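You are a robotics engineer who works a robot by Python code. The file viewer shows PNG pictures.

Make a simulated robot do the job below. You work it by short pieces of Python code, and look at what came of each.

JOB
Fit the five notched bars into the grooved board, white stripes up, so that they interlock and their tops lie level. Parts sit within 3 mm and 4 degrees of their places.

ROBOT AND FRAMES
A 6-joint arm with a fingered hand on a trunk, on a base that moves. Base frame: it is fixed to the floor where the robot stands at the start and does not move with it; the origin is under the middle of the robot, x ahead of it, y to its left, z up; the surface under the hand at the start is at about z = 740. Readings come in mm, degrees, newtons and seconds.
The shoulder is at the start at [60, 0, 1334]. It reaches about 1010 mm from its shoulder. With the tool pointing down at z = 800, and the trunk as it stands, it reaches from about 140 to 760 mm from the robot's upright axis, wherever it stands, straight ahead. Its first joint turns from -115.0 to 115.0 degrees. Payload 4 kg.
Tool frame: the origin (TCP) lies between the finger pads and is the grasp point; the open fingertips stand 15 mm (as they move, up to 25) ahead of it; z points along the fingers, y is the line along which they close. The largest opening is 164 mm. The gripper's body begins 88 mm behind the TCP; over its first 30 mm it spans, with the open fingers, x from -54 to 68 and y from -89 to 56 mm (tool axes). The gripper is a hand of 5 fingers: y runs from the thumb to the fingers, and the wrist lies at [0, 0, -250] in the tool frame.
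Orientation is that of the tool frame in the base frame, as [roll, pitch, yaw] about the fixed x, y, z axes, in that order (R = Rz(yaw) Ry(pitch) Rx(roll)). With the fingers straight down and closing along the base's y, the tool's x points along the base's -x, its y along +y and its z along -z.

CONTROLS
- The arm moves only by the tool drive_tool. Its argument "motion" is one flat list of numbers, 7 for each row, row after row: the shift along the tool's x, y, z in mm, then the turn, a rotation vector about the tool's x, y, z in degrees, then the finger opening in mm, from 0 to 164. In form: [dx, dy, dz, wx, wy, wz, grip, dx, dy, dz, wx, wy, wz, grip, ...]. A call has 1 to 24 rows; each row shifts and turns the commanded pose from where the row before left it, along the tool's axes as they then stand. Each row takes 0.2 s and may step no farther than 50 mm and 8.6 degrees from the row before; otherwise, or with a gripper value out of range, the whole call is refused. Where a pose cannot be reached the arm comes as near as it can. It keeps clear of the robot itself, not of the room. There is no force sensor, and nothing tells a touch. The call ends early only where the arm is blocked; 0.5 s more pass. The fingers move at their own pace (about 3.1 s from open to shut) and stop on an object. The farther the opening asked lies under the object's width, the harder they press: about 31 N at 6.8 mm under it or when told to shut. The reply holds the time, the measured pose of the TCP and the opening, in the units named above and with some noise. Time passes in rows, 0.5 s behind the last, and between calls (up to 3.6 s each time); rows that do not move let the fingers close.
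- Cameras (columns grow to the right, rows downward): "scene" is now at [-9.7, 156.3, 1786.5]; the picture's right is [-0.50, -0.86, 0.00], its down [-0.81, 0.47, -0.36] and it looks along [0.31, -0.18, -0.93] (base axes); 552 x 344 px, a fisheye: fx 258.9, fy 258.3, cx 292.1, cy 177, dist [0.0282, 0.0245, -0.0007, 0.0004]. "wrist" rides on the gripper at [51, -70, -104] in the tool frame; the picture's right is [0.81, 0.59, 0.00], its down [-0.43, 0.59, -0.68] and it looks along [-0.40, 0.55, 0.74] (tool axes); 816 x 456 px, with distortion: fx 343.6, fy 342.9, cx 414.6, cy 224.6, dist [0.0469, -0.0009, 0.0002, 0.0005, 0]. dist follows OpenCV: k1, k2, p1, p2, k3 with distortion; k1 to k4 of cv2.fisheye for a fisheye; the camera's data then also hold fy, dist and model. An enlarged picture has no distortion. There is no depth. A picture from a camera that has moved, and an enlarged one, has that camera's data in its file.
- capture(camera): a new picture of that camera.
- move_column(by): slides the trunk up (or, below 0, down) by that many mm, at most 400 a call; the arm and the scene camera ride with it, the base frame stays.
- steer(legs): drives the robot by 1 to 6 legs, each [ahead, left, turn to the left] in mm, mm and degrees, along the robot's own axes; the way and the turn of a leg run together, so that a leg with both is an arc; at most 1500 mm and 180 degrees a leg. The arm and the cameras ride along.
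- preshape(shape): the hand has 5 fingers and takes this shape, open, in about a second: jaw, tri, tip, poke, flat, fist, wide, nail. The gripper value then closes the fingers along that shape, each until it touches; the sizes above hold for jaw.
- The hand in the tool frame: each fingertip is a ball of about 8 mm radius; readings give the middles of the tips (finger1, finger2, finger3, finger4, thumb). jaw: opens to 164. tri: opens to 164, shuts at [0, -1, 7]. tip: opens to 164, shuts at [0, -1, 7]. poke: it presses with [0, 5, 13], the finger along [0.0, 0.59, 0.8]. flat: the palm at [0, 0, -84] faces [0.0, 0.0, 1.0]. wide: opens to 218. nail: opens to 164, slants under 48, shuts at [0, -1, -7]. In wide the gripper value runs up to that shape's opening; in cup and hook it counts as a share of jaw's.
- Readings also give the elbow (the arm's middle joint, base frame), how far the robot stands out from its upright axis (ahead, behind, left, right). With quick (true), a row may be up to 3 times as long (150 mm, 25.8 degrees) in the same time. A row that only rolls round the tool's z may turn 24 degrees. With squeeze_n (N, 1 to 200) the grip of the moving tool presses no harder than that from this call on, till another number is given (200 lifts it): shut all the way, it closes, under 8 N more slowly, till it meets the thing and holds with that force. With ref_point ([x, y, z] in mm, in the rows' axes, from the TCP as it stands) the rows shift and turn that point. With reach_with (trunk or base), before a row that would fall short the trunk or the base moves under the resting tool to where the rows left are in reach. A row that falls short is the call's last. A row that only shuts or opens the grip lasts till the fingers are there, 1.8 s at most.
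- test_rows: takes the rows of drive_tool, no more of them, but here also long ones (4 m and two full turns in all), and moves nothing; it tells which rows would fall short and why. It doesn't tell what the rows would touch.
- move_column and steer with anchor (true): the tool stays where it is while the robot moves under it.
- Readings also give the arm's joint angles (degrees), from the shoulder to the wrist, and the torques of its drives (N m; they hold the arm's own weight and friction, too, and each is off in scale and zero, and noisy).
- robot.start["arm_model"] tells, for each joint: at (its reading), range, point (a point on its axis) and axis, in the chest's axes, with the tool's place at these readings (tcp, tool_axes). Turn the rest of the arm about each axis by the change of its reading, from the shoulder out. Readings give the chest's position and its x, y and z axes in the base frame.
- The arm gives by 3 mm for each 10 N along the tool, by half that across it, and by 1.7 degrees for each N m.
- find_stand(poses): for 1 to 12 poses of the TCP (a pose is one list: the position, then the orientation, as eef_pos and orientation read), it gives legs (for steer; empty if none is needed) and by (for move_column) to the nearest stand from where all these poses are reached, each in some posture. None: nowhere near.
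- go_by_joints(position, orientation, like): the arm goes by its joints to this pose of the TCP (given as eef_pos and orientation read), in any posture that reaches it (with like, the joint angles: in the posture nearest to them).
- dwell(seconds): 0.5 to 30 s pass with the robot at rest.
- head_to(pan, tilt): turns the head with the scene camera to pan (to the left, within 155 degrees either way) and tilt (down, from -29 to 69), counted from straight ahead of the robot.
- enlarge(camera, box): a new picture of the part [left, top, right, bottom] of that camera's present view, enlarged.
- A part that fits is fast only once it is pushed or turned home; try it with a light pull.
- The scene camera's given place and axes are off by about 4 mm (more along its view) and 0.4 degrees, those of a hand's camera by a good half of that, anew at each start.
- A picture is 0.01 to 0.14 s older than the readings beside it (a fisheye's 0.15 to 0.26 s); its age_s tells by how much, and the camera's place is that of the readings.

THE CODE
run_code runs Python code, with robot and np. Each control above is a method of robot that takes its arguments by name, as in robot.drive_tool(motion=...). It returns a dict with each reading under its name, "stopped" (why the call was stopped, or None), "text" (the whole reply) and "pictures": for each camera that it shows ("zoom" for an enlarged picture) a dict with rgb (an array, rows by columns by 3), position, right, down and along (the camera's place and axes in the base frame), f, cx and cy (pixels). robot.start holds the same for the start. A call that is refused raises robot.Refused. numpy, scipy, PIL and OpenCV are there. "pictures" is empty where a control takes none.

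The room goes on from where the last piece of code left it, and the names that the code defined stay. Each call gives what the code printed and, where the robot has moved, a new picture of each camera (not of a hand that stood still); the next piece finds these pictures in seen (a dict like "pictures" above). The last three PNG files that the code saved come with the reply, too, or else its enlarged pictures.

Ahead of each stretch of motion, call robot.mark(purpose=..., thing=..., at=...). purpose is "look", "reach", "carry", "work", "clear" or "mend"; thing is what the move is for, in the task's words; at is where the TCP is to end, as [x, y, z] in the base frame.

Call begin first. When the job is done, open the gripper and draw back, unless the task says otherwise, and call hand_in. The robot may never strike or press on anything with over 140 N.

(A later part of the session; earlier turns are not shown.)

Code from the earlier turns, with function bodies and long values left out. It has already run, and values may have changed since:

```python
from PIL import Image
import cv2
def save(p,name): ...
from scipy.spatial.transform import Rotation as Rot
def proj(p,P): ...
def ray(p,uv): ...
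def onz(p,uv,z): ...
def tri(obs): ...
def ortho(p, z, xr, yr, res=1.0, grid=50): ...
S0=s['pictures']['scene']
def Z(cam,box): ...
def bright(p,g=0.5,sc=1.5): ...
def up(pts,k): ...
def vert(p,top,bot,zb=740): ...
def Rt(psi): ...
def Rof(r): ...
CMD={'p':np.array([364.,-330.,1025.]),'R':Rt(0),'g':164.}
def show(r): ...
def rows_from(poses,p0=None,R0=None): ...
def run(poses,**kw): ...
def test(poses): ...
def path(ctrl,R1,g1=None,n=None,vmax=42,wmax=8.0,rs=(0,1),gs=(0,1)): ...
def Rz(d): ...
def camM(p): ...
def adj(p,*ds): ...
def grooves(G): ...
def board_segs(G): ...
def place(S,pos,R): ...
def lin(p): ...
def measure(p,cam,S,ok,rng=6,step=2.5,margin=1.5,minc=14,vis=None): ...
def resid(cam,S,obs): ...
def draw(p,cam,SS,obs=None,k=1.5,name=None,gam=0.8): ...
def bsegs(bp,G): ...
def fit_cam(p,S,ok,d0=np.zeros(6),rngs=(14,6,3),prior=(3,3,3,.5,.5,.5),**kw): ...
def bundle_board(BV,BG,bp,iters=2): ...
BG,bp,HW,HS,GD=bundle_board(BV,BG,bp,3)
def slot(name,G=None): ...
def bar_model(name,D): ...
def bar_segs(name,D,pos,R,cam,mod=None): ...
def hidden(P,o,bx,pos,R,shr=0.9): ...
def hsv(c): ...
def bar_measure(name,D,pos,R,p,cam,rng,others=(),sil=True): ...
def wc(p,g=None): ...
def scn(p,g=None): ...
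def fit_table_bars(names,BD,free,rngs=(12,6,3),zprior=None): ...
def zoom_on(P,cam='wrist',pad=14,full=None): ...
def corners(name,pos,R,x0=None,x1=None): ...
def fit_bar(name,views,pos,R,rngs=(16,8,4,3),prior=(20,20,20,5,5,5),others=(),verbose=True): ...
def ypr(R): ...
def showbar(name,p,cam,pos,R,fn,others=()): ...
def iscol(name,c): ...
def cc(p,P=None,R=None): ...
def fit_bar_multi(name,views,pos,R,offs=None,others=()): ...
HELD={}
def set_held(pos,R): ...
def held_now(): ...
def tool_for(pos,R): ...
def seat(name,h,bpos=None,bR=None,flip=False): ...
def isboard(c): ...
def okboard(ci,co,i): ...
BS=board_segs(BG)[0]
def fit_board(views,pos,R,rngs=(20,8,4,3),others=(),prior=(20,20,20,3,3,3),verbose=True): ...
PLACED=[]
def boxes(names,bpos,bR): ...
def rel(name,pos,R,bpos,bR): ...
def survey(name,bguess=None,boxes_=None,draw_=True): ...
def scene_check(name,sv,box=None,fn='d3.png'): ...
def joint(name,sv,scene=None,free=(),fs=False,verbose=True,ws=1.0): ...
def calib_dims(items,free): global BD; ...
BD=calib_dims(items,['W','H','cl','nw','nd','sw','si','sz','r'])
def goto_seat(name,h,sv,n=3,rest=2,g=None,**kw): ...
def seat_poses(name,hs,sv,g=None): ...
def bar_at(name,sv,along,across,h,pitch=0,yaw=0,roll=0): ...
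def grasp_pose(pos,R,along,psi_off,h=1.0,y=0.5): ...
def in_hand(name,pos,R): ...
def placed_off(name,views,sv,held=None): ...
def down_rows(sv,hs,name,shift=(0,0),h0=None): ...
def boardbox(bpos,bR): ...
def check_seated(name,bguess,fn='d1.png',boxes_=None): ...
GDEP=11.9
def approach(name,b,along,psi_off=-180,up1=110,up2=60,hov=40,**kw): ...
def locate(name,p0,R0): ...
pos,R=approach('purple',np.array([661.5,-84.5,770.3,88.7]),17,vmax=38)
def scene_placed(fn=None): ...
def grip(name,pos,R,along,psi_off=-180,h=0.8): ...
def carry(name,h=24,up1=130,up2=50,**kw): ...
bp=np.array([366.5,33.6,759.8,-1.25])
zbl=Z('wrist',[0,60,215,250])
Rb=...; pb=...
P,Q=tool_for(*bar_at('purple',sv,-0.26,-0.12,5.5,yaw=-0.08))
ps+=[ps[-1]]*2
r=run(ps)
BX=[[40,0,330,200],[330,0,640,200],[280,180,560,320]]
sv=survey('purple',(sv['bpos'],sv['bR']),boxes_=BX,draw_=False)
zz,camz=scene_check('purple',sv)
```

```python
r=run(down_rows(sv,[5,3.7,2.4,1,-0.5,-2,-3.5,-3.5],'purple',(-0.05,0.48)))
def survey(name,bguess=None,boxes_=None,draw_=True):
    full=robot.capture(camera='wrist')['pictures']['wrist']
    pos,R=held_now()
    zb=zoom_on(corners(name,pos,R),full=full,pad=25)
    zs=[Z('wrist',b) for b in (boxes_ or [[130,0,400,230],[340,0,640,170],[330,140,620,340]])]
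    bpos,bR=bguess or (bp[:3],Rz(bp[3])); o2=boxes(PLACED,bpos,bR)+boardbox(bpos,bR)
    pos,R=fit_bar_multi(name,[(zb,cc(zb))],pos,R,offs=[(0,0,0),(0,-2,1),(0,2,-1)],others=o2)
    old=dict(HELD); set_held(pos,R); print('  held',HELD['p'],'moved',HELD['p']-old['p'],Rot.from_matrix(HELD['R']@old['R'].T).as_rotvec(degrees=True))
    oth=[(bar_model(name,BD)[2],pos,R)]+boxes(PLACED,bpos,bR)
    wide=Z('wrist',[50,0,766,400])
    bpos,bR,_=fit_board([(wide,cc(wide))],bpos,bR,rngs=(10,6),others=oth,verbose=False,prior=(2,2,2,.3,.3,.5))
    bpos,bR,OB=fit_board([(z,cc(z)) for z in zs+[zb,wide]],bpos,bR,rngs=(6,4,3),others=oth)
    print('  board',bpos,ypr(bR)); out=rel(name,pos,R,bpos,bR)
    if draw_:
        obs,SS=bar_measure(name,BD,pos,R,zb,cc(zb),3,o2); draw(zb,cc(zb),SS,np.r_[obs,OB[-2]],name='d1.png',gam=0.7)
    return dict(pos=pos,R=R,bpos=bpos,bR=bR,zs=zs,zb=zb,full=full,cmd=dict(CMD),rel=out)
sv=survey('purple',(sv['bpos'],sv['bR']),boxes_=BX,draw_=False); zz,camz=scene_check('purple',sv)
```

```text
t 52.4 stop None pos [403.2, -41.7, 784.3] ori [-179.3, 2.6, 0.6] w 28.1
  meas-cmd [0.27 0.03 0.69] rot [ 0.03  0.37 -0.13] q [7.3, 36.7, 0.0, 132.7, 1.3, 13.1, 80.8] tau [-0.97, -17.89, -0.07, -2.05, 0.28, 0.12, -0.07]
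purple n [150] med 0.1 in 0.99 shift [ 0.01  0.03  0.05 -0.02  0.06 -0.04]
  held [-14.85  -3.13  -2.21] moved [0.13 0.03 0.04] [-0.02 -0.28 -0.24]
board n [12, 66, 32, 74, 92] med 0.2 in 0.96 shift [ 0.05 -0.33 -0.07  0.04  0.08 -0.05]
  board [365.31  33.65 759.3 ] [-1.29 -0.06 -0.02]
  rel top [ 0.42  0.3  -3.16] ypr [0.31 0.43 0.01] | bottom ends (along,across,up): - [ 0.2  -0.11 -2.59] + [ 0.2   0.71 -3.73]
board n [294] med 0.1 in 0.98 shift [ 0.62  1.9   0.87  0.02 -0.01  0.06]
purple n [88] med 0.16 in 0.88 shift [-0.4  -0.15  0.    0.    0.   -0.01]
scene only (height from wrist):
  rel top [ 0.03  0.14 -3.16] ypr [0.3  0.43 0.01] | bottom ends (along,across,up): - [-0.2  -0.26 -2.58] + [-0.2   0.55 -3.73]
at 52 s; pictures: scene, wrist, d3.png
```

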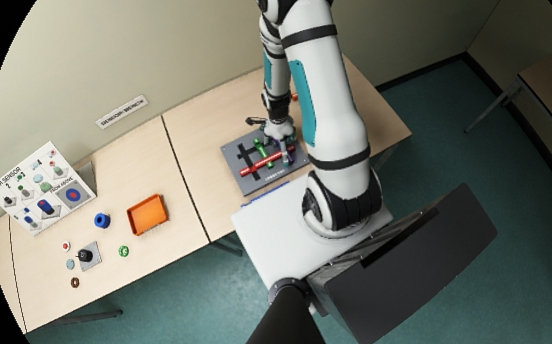

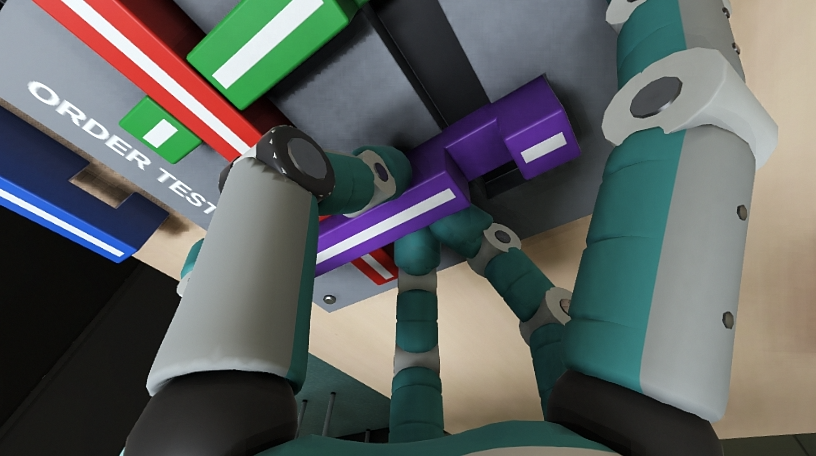

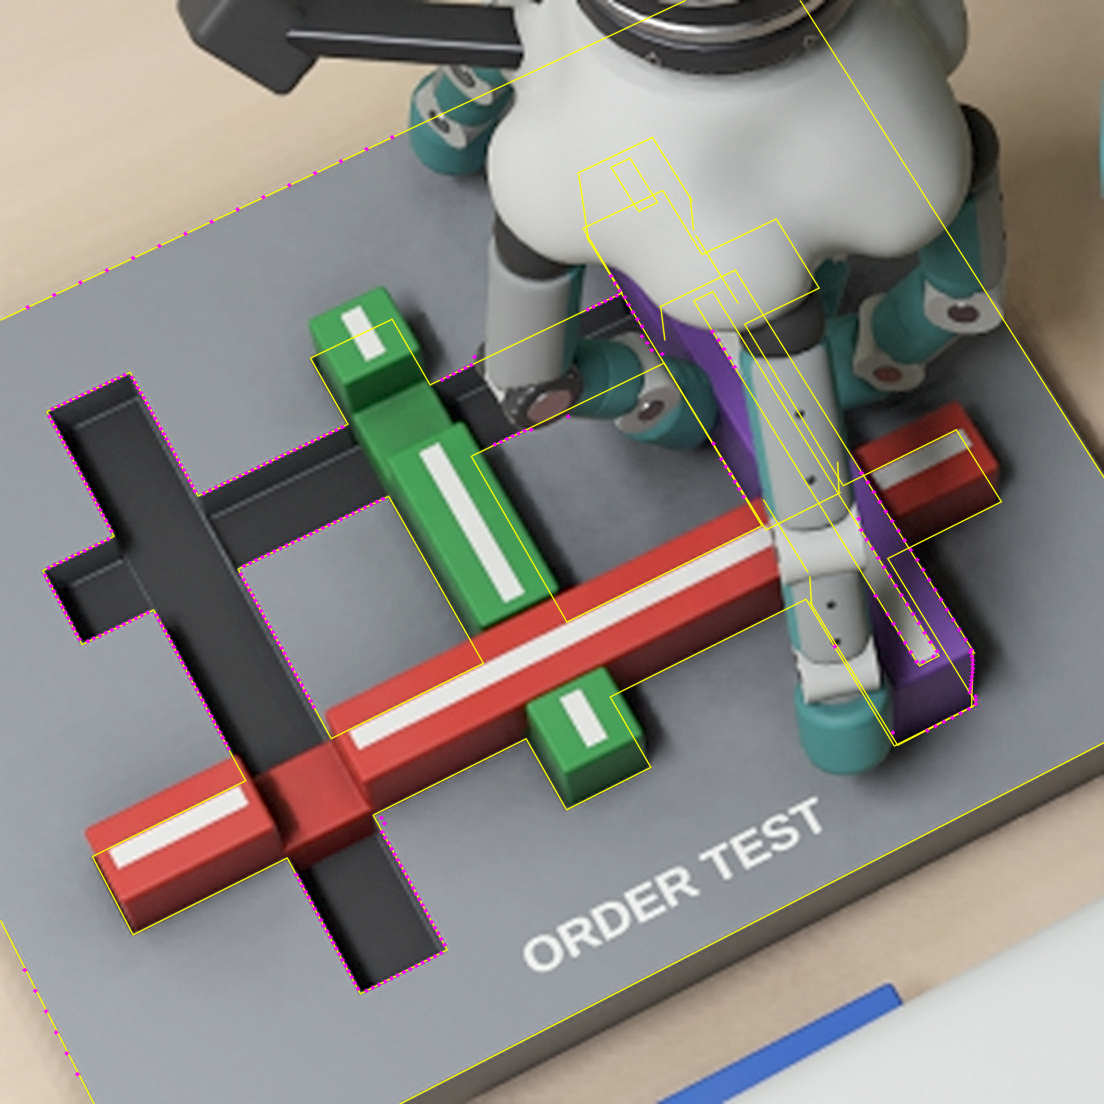

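```python
r=run(down_rows(sv,[-5.5,-7.5,-9.3,-10.5],'purple',(-0.15,-0.3)))
robot.mark(purpose='clear',thing='purple notched bar',at=[float(v) for v in CMD['p']+[0,0,40]])
r=run([(CMD['p'],CMD['R'],33)]); print(r['fingertips'])
PLACED.append('purple')
BW=check_seated('purple',(sv['bpos'],sv['bR']),boxes_=BX)
```

```text
t 53.7 stop None pos [401.4, -43.0, 777.5] ori [-179.3, 2.6, 0.6] w 28.4
  meas-cmd [-1.38 -0.97  1.24] rot [ 0.03  0.37 -0.13] q [7.4, 38.0, 0.0, 132.3, 1.4, 12.2, 80.6] tau [-1.63, -18.51, 0.03, -1.81, 0.2, 0.09, 0.05]
t 54.6 stop None pos [401.3, -43.0, 777.5] ori [-179.3, 2.6, 0.6] w 31.9
  meas-cmd [-1.48 -0.97  1.24] rot [ 0.03  0.37 -0.13] q [7.4, 38.0, 0.0, 132.3, 1.4, 12.2, 80.6] tau [-1.51, -17.54, 0.21, -2.42, 0.09, 0.11, -0.02]
[[88.9, -28.7, 4.9], [8.5, 13.9, 2.4], [-7.8, 13.7, 3.9], [-89.5, -29.7, 4.5], [-0.4, -20.9, 3.7]]
board n [13, 59, 34, 65] med 0.18 in 0.9 shift [ 0.06 -1.92  1.73  1.66  1.11 -0.29]
  board [365.33  33.18 759.13] [-1.29  0.21  0.31]
purple n [149] med 0.1 in 0.97 shift [-0.37  1.1   0.86 -0.5  -0.59 -0.17]
  rel top [ -0.4    1.1  -11.05] ypr [-0.17 -0.6  -0.49] | bottom ends (along,across,up): - [ -0.08   1.07 -11.85] + [ -0.09   0.62 -10.25]
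at 55 s; pictures: scene, wrist, d1.png
```

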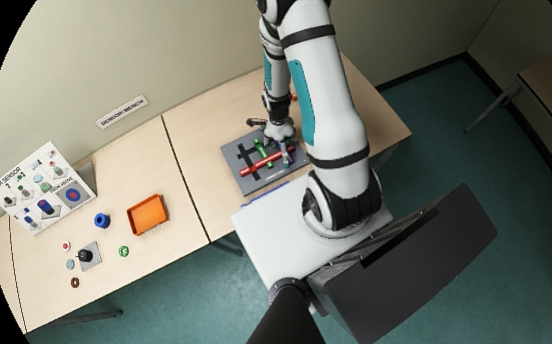

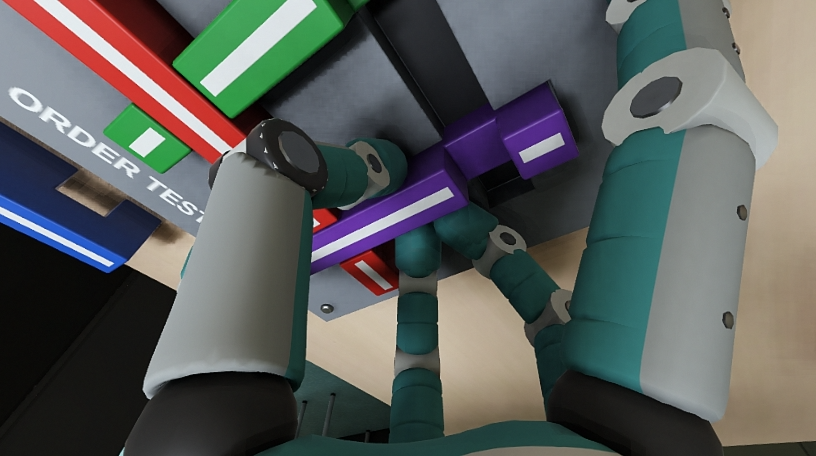

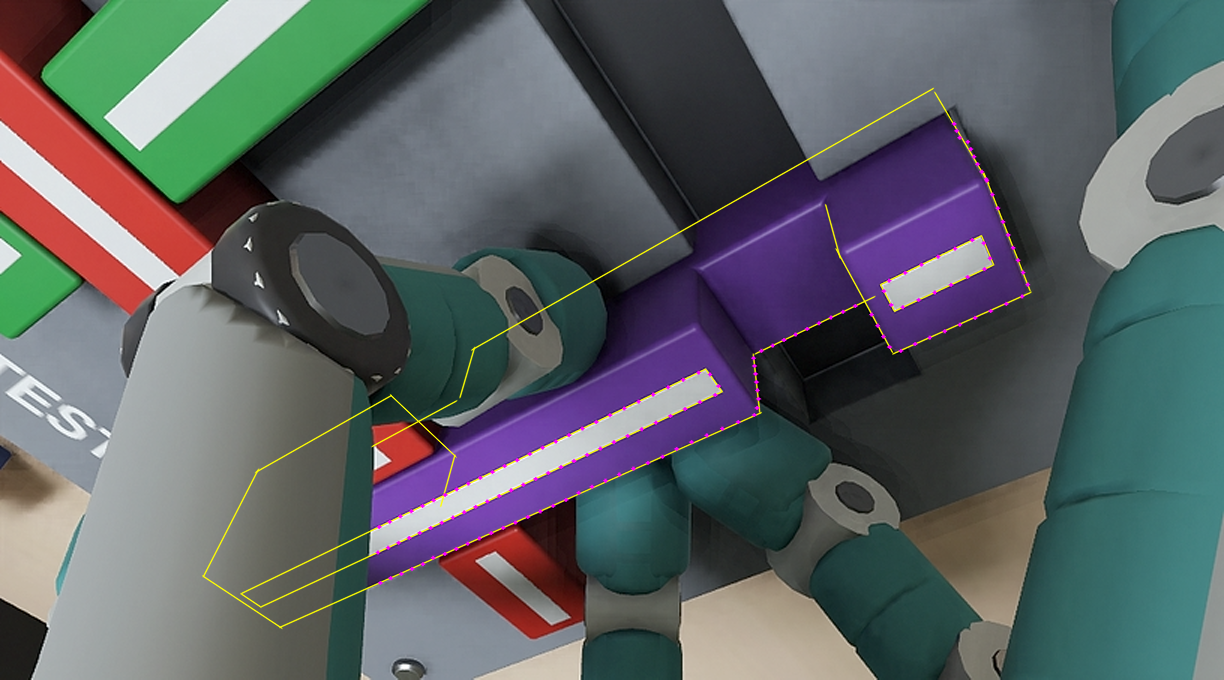

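```python
r=run([(CMD['p'],CMD['R'],39),(CMD['p'],CMD['R'],39)]); print(r['fingertips'])
BW=check_seated('purple',(sv['bpos'],sv['bR']),boxes_=BX)
```

```text
t 55.7 stop None pos [401.3, -43.0, 777.7] ori [-179.3, 2.6, 0.6] w 39.0
  meas-cmd [-1.48 -0.97  1.44] rot [ 0.03  0.37 -0.13] q [7.4, 38.0, 0.0, 132.3, 1.4, 12.2, 80.6] tau [-1.48, -17.76, 0.23, -2.13, 0.12, 0.08, -0.02]
[[107.4, -34.6, -6.8], [15.2, 21.2, 5.9], [-15.4, 21.4, 5.9], [-111.2, -35.7, -9.0], [0.0, -27.5, 6.4]]
board n [10, 61, 27, 64] med 0.19 in 0.93 shift [ 0.02 -0.72  0.32  0.39  0.26 -0.06]
  board [365.34  33.36 758.83] [-1.24  0.02  0.11]
purple n [156] med 0.09 in 0.99 shift [-0.22  0.7   0.66 -0.33 -0.19 -0.2 ]
  rel top [ -0.23   0.69 -11.24] ypr [-0.2  -0.2  -0.32] | bottom ends (along,across,up): - [ -0.13   0.79 -11.51] + [ -0.13   0.25 -10.97]
at 56 s; pictures: scene, wrist, d1.png
```

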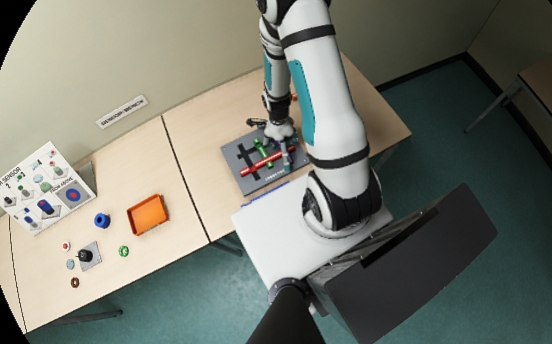

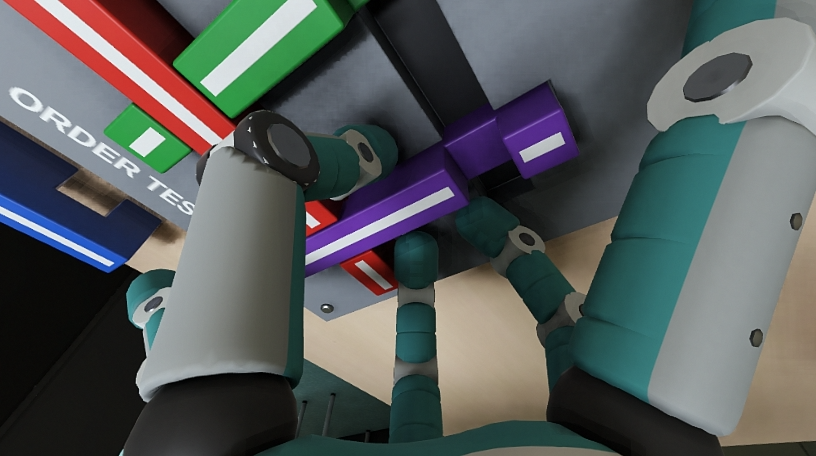

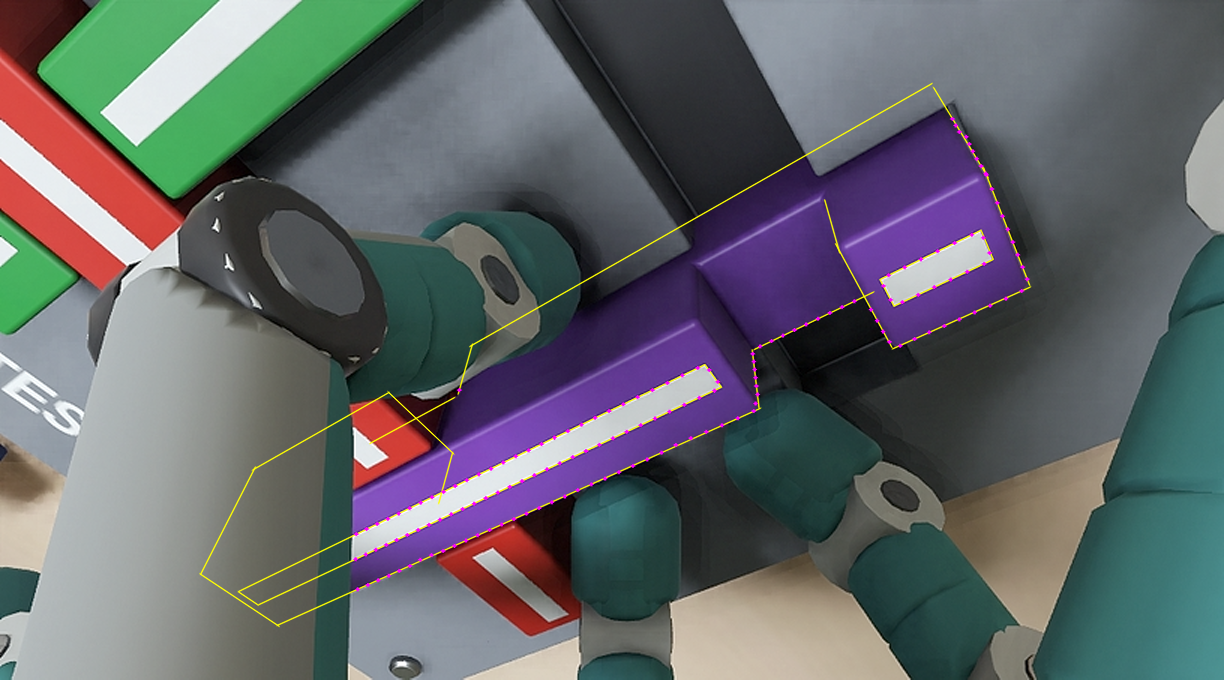

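```python
b=np.array([252.2,100.,770.2,88.7])
P,Q=grasp_pose(b[:3],Rz(b[3]),-29,-180,y=-1.5); print(P)
H=P+[0,0,36]
ps=path([CMD['p']+[0,0,85],H+[0,0,30],H],Q,g1=44,rs=(0.1,1.0),gs=(0.15,0.4),wmax=8.5); ps+=[ps[-1]]
print(len(ps),np.array([p[0] for p in ps]))
print(test(ps)); print(test(ps+[(P,Q,36)]))
P2,Q2=grasp_pose(*seat('blue',24),-29,-180,y=-1.5)
print(test(ps+[(P,Q,36),(P+[10,0,50],Q,8),((P+P2)/2+[0,0,45],Q,8),(P2,Q2,8)]))
zf=Z('wrist',[0,200,420,456]); Image.fromarray(bright(zf,0.5)).save('d1.png')
```

```text
[253.04  70.97 771.2 ]
16 [[402.19 -41.58 785.18]
 [399.52 -39.56 796.21]
 [393.55 -35.06 807.7 ]
 [384.1  -27.93 817.73]
 [372.02 -18.81 825.35]
 [358.29  -8.45 830.54]
 [343.68   2.58 833.59]
 [328.73  13.86 834.84]
 [313.91  25.04 834.53]
 [299.62  35.82 832.88]
 [286.27  45.9  830.05]
 [274.24  54.97 826.14]
 [264.01  62.69 821.15]
 [256.3   68.52 814.89]
 [253.04  70.97 807.2 ]
 [253.04  70.97 807.2 ]]
would fall short: row 8, 9, 10, 11, 12, 14 (row 8: joint 3 at its end (1 is at the shoulder); short by 13.0 mm and 5.0 degrees; the last pose is in reach with the trunk moved by 150.0 mm; with reach_with the robot looks for a place from which the rows are in reach)
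fingertips at the last pose, as now bent (base frame): [[220.0, 180.0, 814.0], [275.0, 86.0, 801.0], [273.0, 56.0, 801.0], [214.0, -39.0, 816.0], [225.0, 72.0, 801.0]]
would fall short: row 8, 9, 10, 11, 12, 14 (row 8: joint 3 at its end (1 is at the shoulder); short by 13.0 mm and 5.0 degrees; the last pose is in reach with the trunk moved by 100.0 mm; with reach_with the robot looks for a place from which the rows are in reach)
fingertips at the last pose, as now bent (base frame): [[220.0, 180.0, 778.0], [275.0, 86.0, 765.0], [273.0, 56.0, 765.0], [214.0, -39.0, 780.0], [225.0, 72.0, 765.0]]
would fall short: row 8, 9, 10, 11, 12, 13, 14, 15, 16, 17, 18, 19 (row 8: joint 3 at its end (1 is at the shoulder); short by 13.0 mm and 5.0 degrees; another posture of the arm reaches the last pose; with reach_with the robot looks for a place from which the rows are in reach)
fingertips at the last pose, as now bent (base frame): [[404.0, 105.0, 822.0], [459.0, 11.0, 809.0], [457.0, -19.0, 809.0], [398.0, -114.0, 824.0], [410.0, -3.0, 809.0]]
at 56 s; pictures: scene, wrist, d1.png
```

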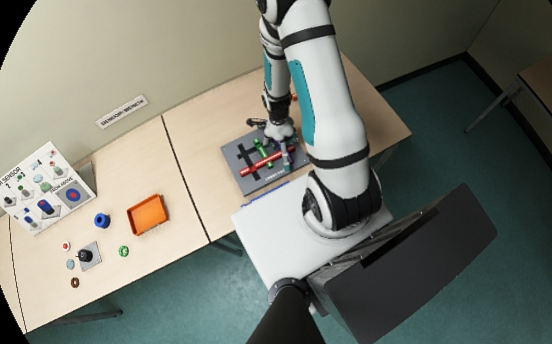

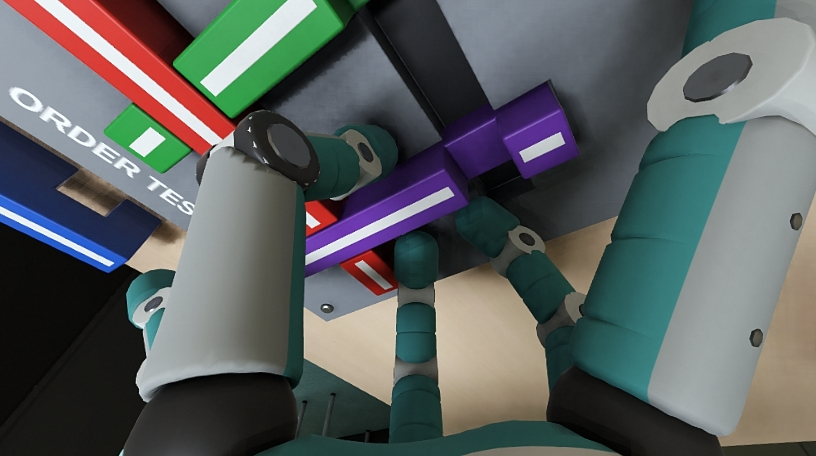

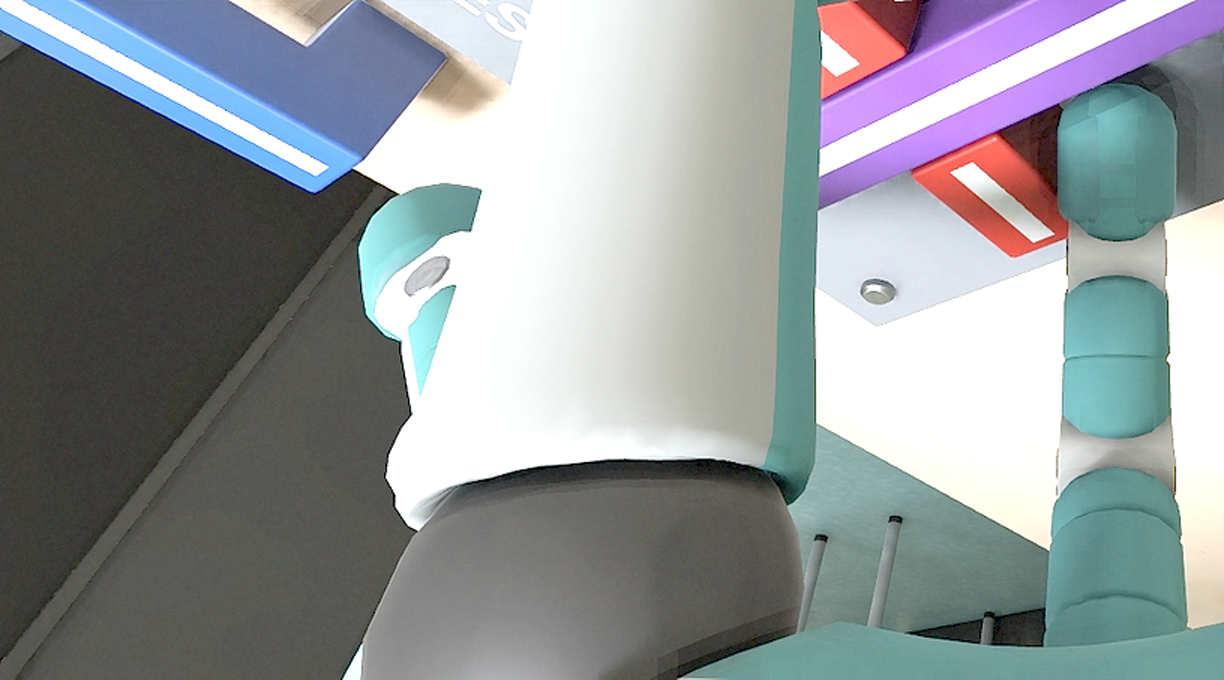

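```python
Sx=robot.capture(camera='scene')['pictures']['scene']
im=ortho(Sx,0,(-1200,600),(-1200,1200),2.4,200)
for cx,col in[(0,(255,255,0)),(-120,(255,0,0))]:
    cv2.rectangle(im,(int((1200-308)/2.4),int((600-cx-308)/2.4)),(int((1200+308)/2.4),int((600-cx+308)/2.4)),col,1)
Image.fromarray((255*(im/255.)**0.6).astype(np.uint8)).save('d1.png')
im=ortho(S0,0,(-1200,600),(-1200,1200),2.4,200)
Image.fromarray((255*(im/255.)**0.6).astype(np.uint8)).save('d2.png')
print(robot.find_stand(poses=[[253,71,771,180,0,88.7],[253,71,830,180,0,88.7],[436,-3,778,180,0,88.7],[573,-276,771,180,0,89],[402,94,778,180,0,179]])['text'])
```

```text
legs: [[0.0, -75.0, 0.0]]
by: 100.0
at 56 s; pictures: scene, wrist, d1.png, d2.png
```

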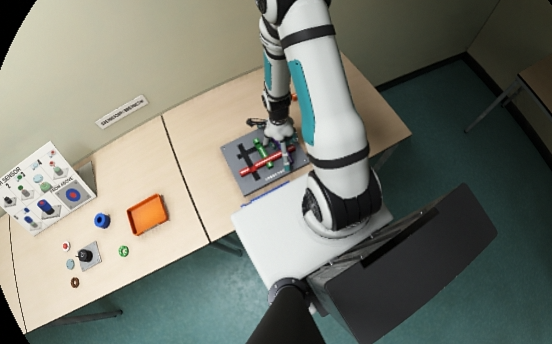

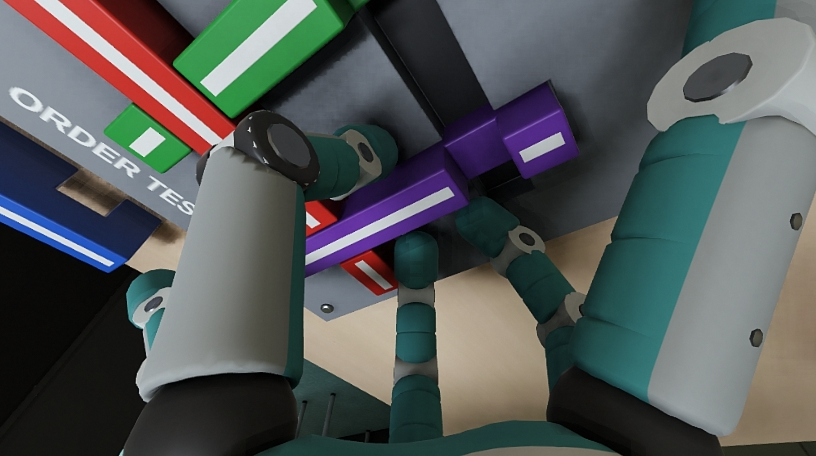

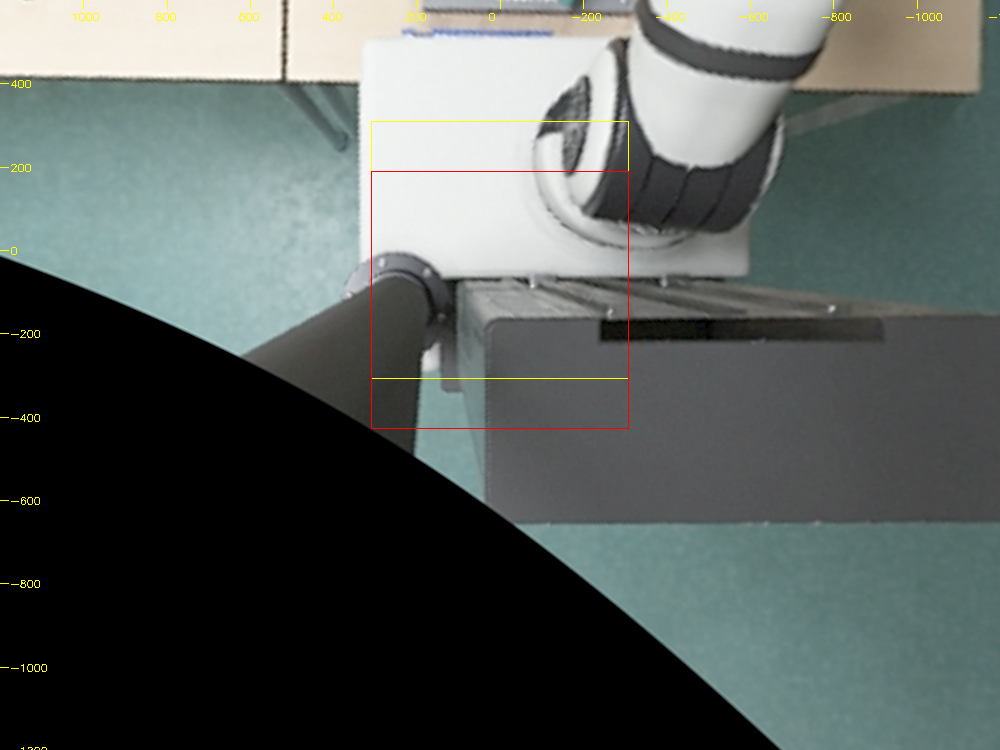

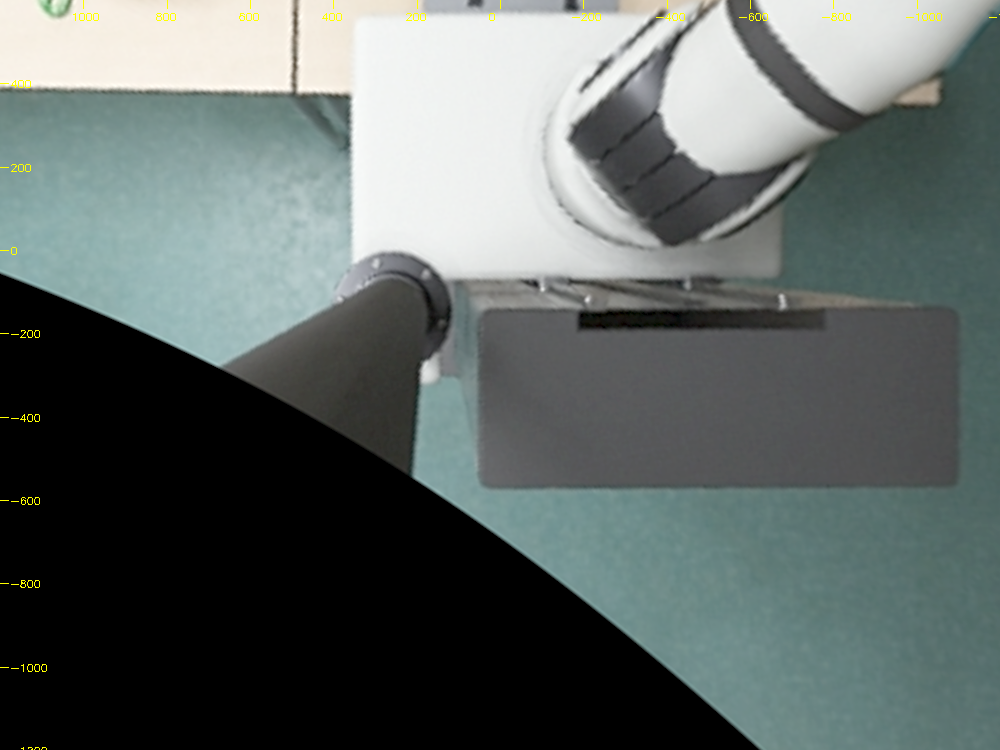

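```python
robot.mark(purpose='reach',thing='blue notched bar',at=[float(v) for v in P])
R1=Rot.from_matrix(CMD['R']@Rot.from_rotvec(Rot.from_matrix(CMD['R'].T@Q).as_rotvec()*0.2).as_matrix()).as_matrix()
ps=path([CMD['p']+[0,0,42],np.array([380,-25,820.])],R1,n=7,rs=(0.4,1.0))
print(test(ps)); r=run(ps)
r=robot.steer(legs=[[-120,0,0]],anchor=True); show(r); print(r['robot x, y, heading'],r['chest position'])
```

```text
every row is in reach
fingertips at the last pose, as now bent (base frame): [[471.0, 42.0, 824.0], [400.0, -41.0, 813.0], [372.0, -49.0, 814.0], [263.0, -26.0, 833.0], [371.0, 1.0, 814.0]]
t 57.5 stop None pos [378.5, -24.4, 820.8] ori [-179.3, 1.8, 18.6] w 38.3
  meas-cmd [-1.5  0.6  0.8] rot [-0.14  0.01  0.28] q [4.6, 28.4, 0.0, 139.1, 0.6, 14.4, 66.4] tau [-1.2, -14.92, -0.13, -2.46, 0.21, 0.21, -0.02]
t 60.5 stop None pos [380.4, -25.3, 819.7] ori [-179.1, 1.8, 18.4] w 38.3
  meas-cmd [ 0.4 -0.3 -0.3] rot [0.05 0.07 0.07] q [3.4, 37.3, 0.0, 118.3, 0.5, 26.3, 67.8] tau [-1.5, -19.97, 0.04, -4.08, 0.14, 0.05, 0.0]
[-119.2, 2.0, -0.1] [-115.7, 0.6, 1164.7]
at 61 s; pictures: scene, wrist
```

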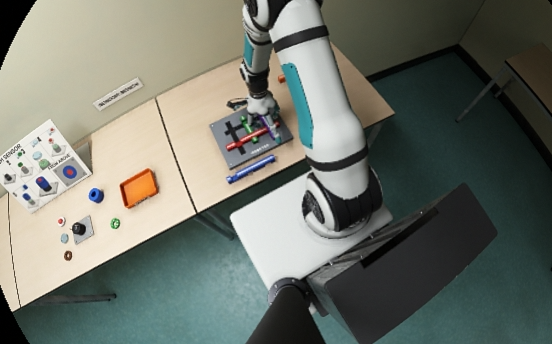

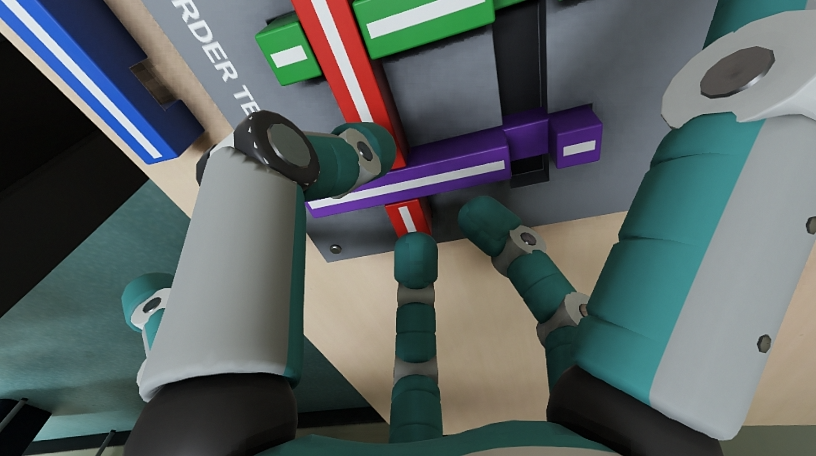

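```python
wide=Z('wrist',[100,0,716,300]); oth=boxes(PLACED,bp[:3],Rz(bp[3]))
bpos,bR,_=fit_board([(wide,cc(wide))],bp[:3],Rz(bp[3]),rngs=(16,8,4,3),others=oth); print(bpos,ypr(bR))
for nm in PLACED:
    o2=boxes([n for n in PLACED if n!=nm],bpos,bR)+boardbox(bpos,bR)
    p_,R_=fit_bar(nm,[(wide,cc(wide))],*seat(nm,-GDEP,bpos,bR),rngs=(6,3),others=o2,prior=(3,3,3,.1,.1,.5)); rel(nm,p_,R_,bpos,bR)
dB=bpos-bp[:3]; dyaw=ypr(bR)[0]-bp[3]; print(dB,dyaw)
b=np.array([252.2+dB[0],100.+dB[1],770.2,88.7+dyaw])
P,Q=grasp_pose(b[:3],Rz(b[3]),-29,-180,y=-1.5); H=P+[0,0,38]
ps=path([(CMD['p']+H)/2+[-25,20,18],H],Q,g1=44,gs=(0,0.3),wmax=8.5); ps+=[ps[-1]]
t=test(ps+[(P,Q,36)]); print(len(ps),t); assert t.startswith('every')
r=run(ps)
pos,R=locate('blue',b[:3],Rz(b[3]))
```

```text
board n [120] med 0.12 in 0.98 shift [-2.37 -0.78  0.71 -0.16  0.02 -0.1 ]
[364.13  32.82 760.51] [-1.35  0.02 -0.16]
green n [131] med 0.05 in 0.97 shift [-0.09 -0.51  0.1   0.01  0.   -0.02]
  rel top [ -0.08  -0.51 -11.8 ] ypr [-0.02  0.    0.01] | bottom ends (along,across,up): - [ -0.08  -0.49 -11.8 ] + [ -0.08  -0.53 -11.81]
red n [96] med 0.08 in 0.97 shift [-0.3   0.44  0.22 -0.    0.    0.11]
  rel top [  0.43   0.31 -11.68] ypr [ 0.11  0.   -0.  ] | bottom ends (along,across,up): - [  0.43   0.09 -11.68] + [  0.43   0.52 -11.69]
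purple n [180] med 0.08 in 0.96 shift [-0.36 -0.15 -0.09 -0.01  0.   -0.24]
  rel top [ -0.36  -0.16 -11.99] ypr [-0.24  0.   -0.01] | bottom ends (along,across,up): - [ -0.36   0.16 -11.98] + [ -0.36  -0.48 -11.99]
[-2.37 -0.78  0.71] -0.09633559410825421
12 every row is in reach
fingertips at the last pose, as now bent (base frame): [[218.0, 184.0, 782.0], [274.0, 86.0, 764.0], [273.0, 54.0, 764.0], [213.0, -41.0, 781.0], [224.0, 71.0, 764.0]]
t 63.2 stop None pos [250.7, 71.9, 808.3] ori [-179.9, 0.3, 88.7] w 43.1
  meas-cmd [ 0.07  1.7  -0.9 ] rot [-0.3   0.11  0.1 ] q [-12.8, 30.0, 0.0, 140.3, -0.6, 9.8, 14.6] tau [-1.25, -15.79, 0.4, -2.28, 0.2, 0.13, 0.02]
blue n [224] med 0.07 in 0.98 shift [-0.01 -0.02  0.02  0.02 -0.    0.01]
[252.3   98.55 770.63] [88.72 -0.3  -0.18]
at 63 s; pictures: scene, wrist, d1.png
```

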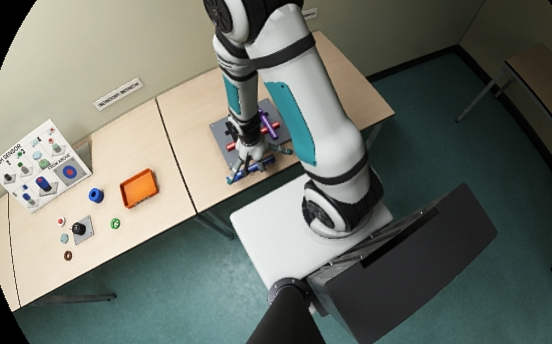

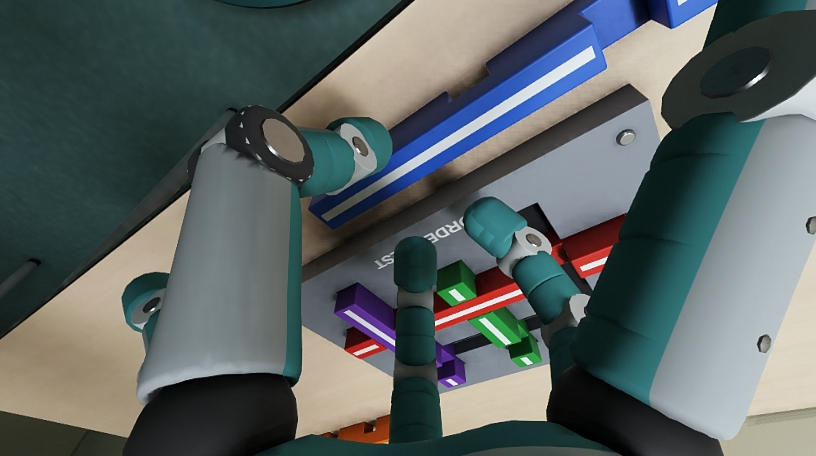

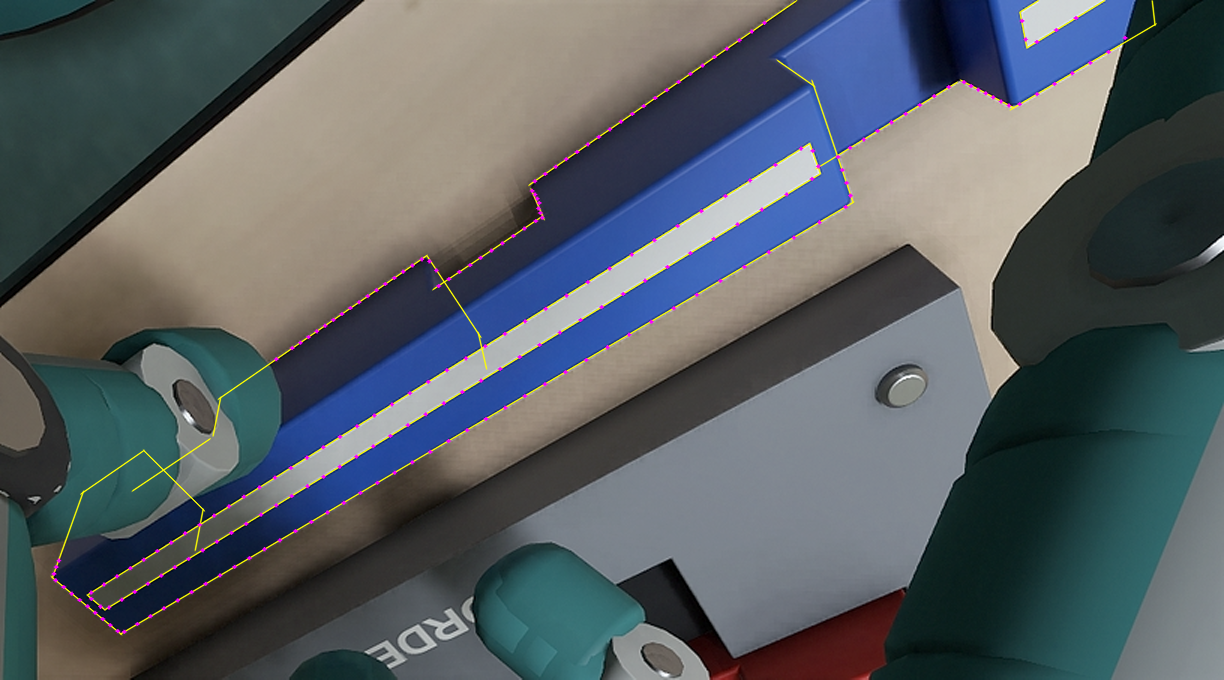

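```python
pos2,R2=grip('blue',pos,R,-29,h=1.0)
```

```text
[253.15  69.53 771.63]
t 65.7 stop None pos [253.5, 69.5, 771.5] ori [-179.9, 0.2, 88.6] w 20.4
  meas-cmd [ 0.35 -0.03 -0.13] rot [-0.2   0.1  -0.12] q [-12.6, 37.5, 0.0, 137.6, -0.8, 5.0, 14.9] tau [-1.29, -17.39, 0.21, -1.69, 0.13, 0.08, -0.06]
[[101.5, -32.6, -1.2], [6.6, 14.4, 5.1], [-6.5, 13.4, 4.8], [-99.9, -32.1, -0.7], [0.6, -14.8, 4.9]]
blue n [166] med 0.07 in 0.99 shift [-0.    0.01  0.   -0.03  0.02 -0.03]
[253.19  97.77 772.62] [89.13  0.66 -1.56] in tool [28.24 -0.6  -0.99]
at 66 s; pictures: scene, wrist, d1.png
```

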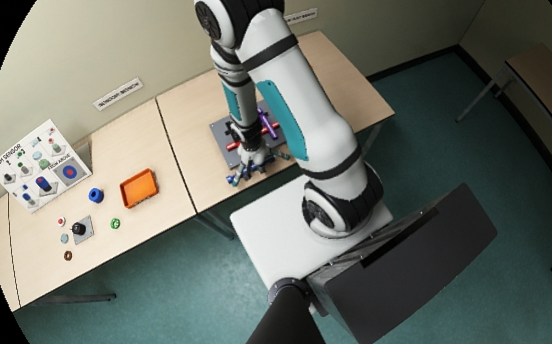

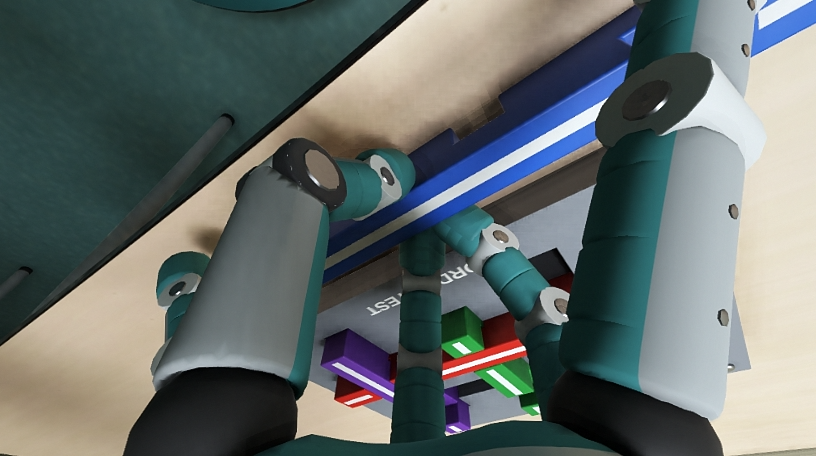

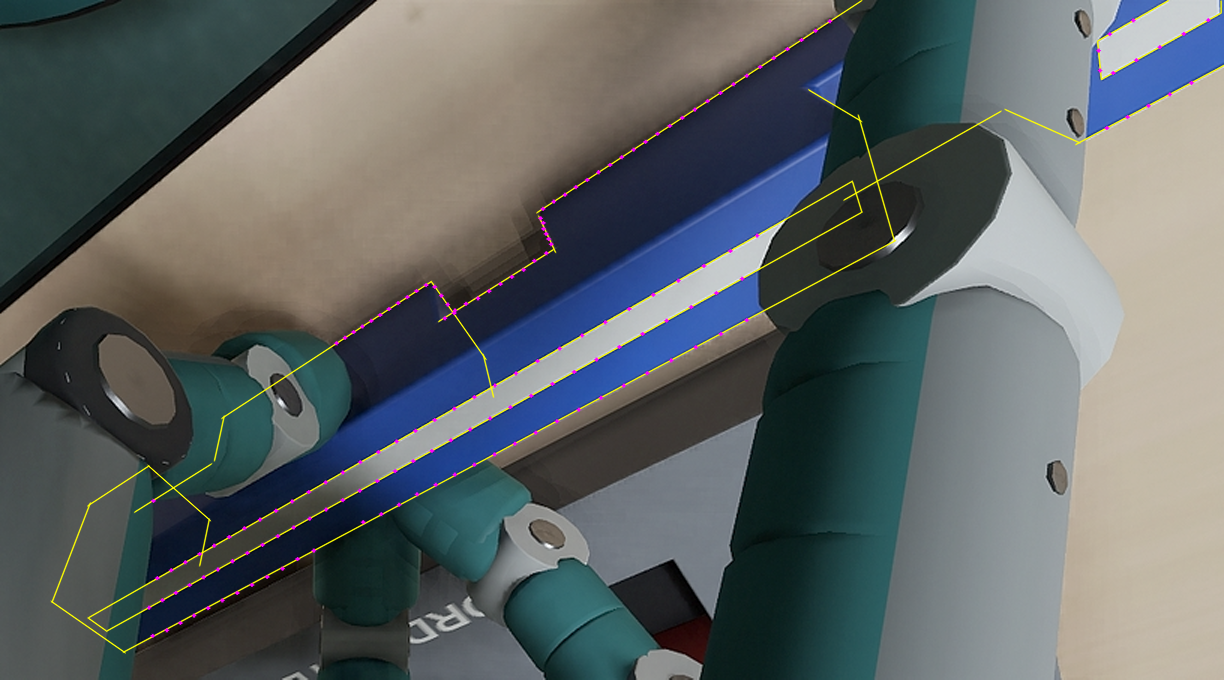

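```python
bp=np.array([365.8,33.0,760.2,-1.28])
P,Q=tool_for(*seat('blue',26))
ps=path([CMD['p']+[0,0,100],P+[-40,15,25],P],Q,vmax=26,rs=(0.1,0.85)); ps+=[ps[-1]]*2
print(np.array([p[0] for p in ps])); t=test(ps); print(t); assert t.startswith('every')
assert all(p[0][2]>818 for p in ps if 295<p[0][0]<400)
robot.mark(purpose='carry',thing='blue notched bar',at=[float(v) for v in tool_for(*seat('blue',-12))[0]])
r=run(ps); print(r['fingertips'])
BX=[[130,0,400,230],[340,0,640,170],[300,170,620,380]]
sv=survey('blue',boxes_=BX); zz,camz=scene_check('blue',sv)
```

```text
[[253.94  69.2  783.91]
 [257.9   67.58 799.78]
 [267.75  63.55 816.35]
 [284.3   56.79 829.48]
 [305.24  48.25 837.2 ]
 [328.    38.99 840.19]
 [350.96  29.69 839.68]
 [373.    20.81 836.71]
 [393.24  12.69 832.1 ]
 [410.89   5.68 826.52]
 [425.21   0.07 820.62]
 [435.5   -3.86 815.1 ]
 [435.5   -3.86 815.1 ]
 [435.5   -3.86 815.1 ]]
every row is in reach
fingertips at the last pose, as now bent (base frame): [[406.0, 98.0, 818.0], [451.0, 3.0, 809.0], [450.0, -10.0, 809.0], [402.0, -102.0, 814.0], [421.0, -3.0, 810.0]]
t 68.9 stop None pos [435.8, -4.2, 814.8] ori [-178.5, -0.6, 88.3] w 20.1
  meas-cmd [ 0.3  -0.34 -0.3 ] rot [-0.05 -0.07  0.  ] q [0.8, 42.5, 0.0, 108.2, 1.2, 30.7, -0.1] tau [-1.5, -22.54, 0.17, -4.48, 0.18, 0.06, -0.01]
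[[89.0, -29.0, 5.4], [7.5, 12.5, 6.1], [-8.4, 13.0, 4.8], [-89.5, -29.3, 4.8], [-0.2, -15.9, 5.6]]
blue n [169] med 0.1 in 0.97 shift [-0.12 -0.    0.18 -0.15 -0.04 -0.1 ]
  held [28.2  -1.51 -0.15] moved [-0.04 -0.91  0.83] [-0.01 -1.    0.31]
board n [50, 52, 18, 78, 94] med 0.26 in 0.91 shift [ 0.33 -1.17 -0.69  0.22 -0.17  0.14]
  board [365.22  34.9  761.51] [-1.44  0.36 -0.33]
  rel top [-2.03  0.64 24.27] ypr [-0.13  0.67 -0.37] | bottom ends (along,across,up): - [-2.37  0.67 25.39] + [-2.39  0.22 23.16]
board n [231] med 0.1 in 0.98 shift [-0.09  0.62  0.45  0.32 -0.32  0.2 ]
blue n [242] med 0.21 in 0.98 shift [ 0.32  1.6  -0.   -0.    0.    0.11]
scene only (height from wrist):
  rel top [-0.42  0.36 24.28] ypr [-0.03  0.67 -0.37] | bottom ends (along,across,up): - [-0.76  0.21 25.41] + [-0.78  0.12 23.16]
at 69 s; pictures: scene, wrist, d1.png, d3.png
```

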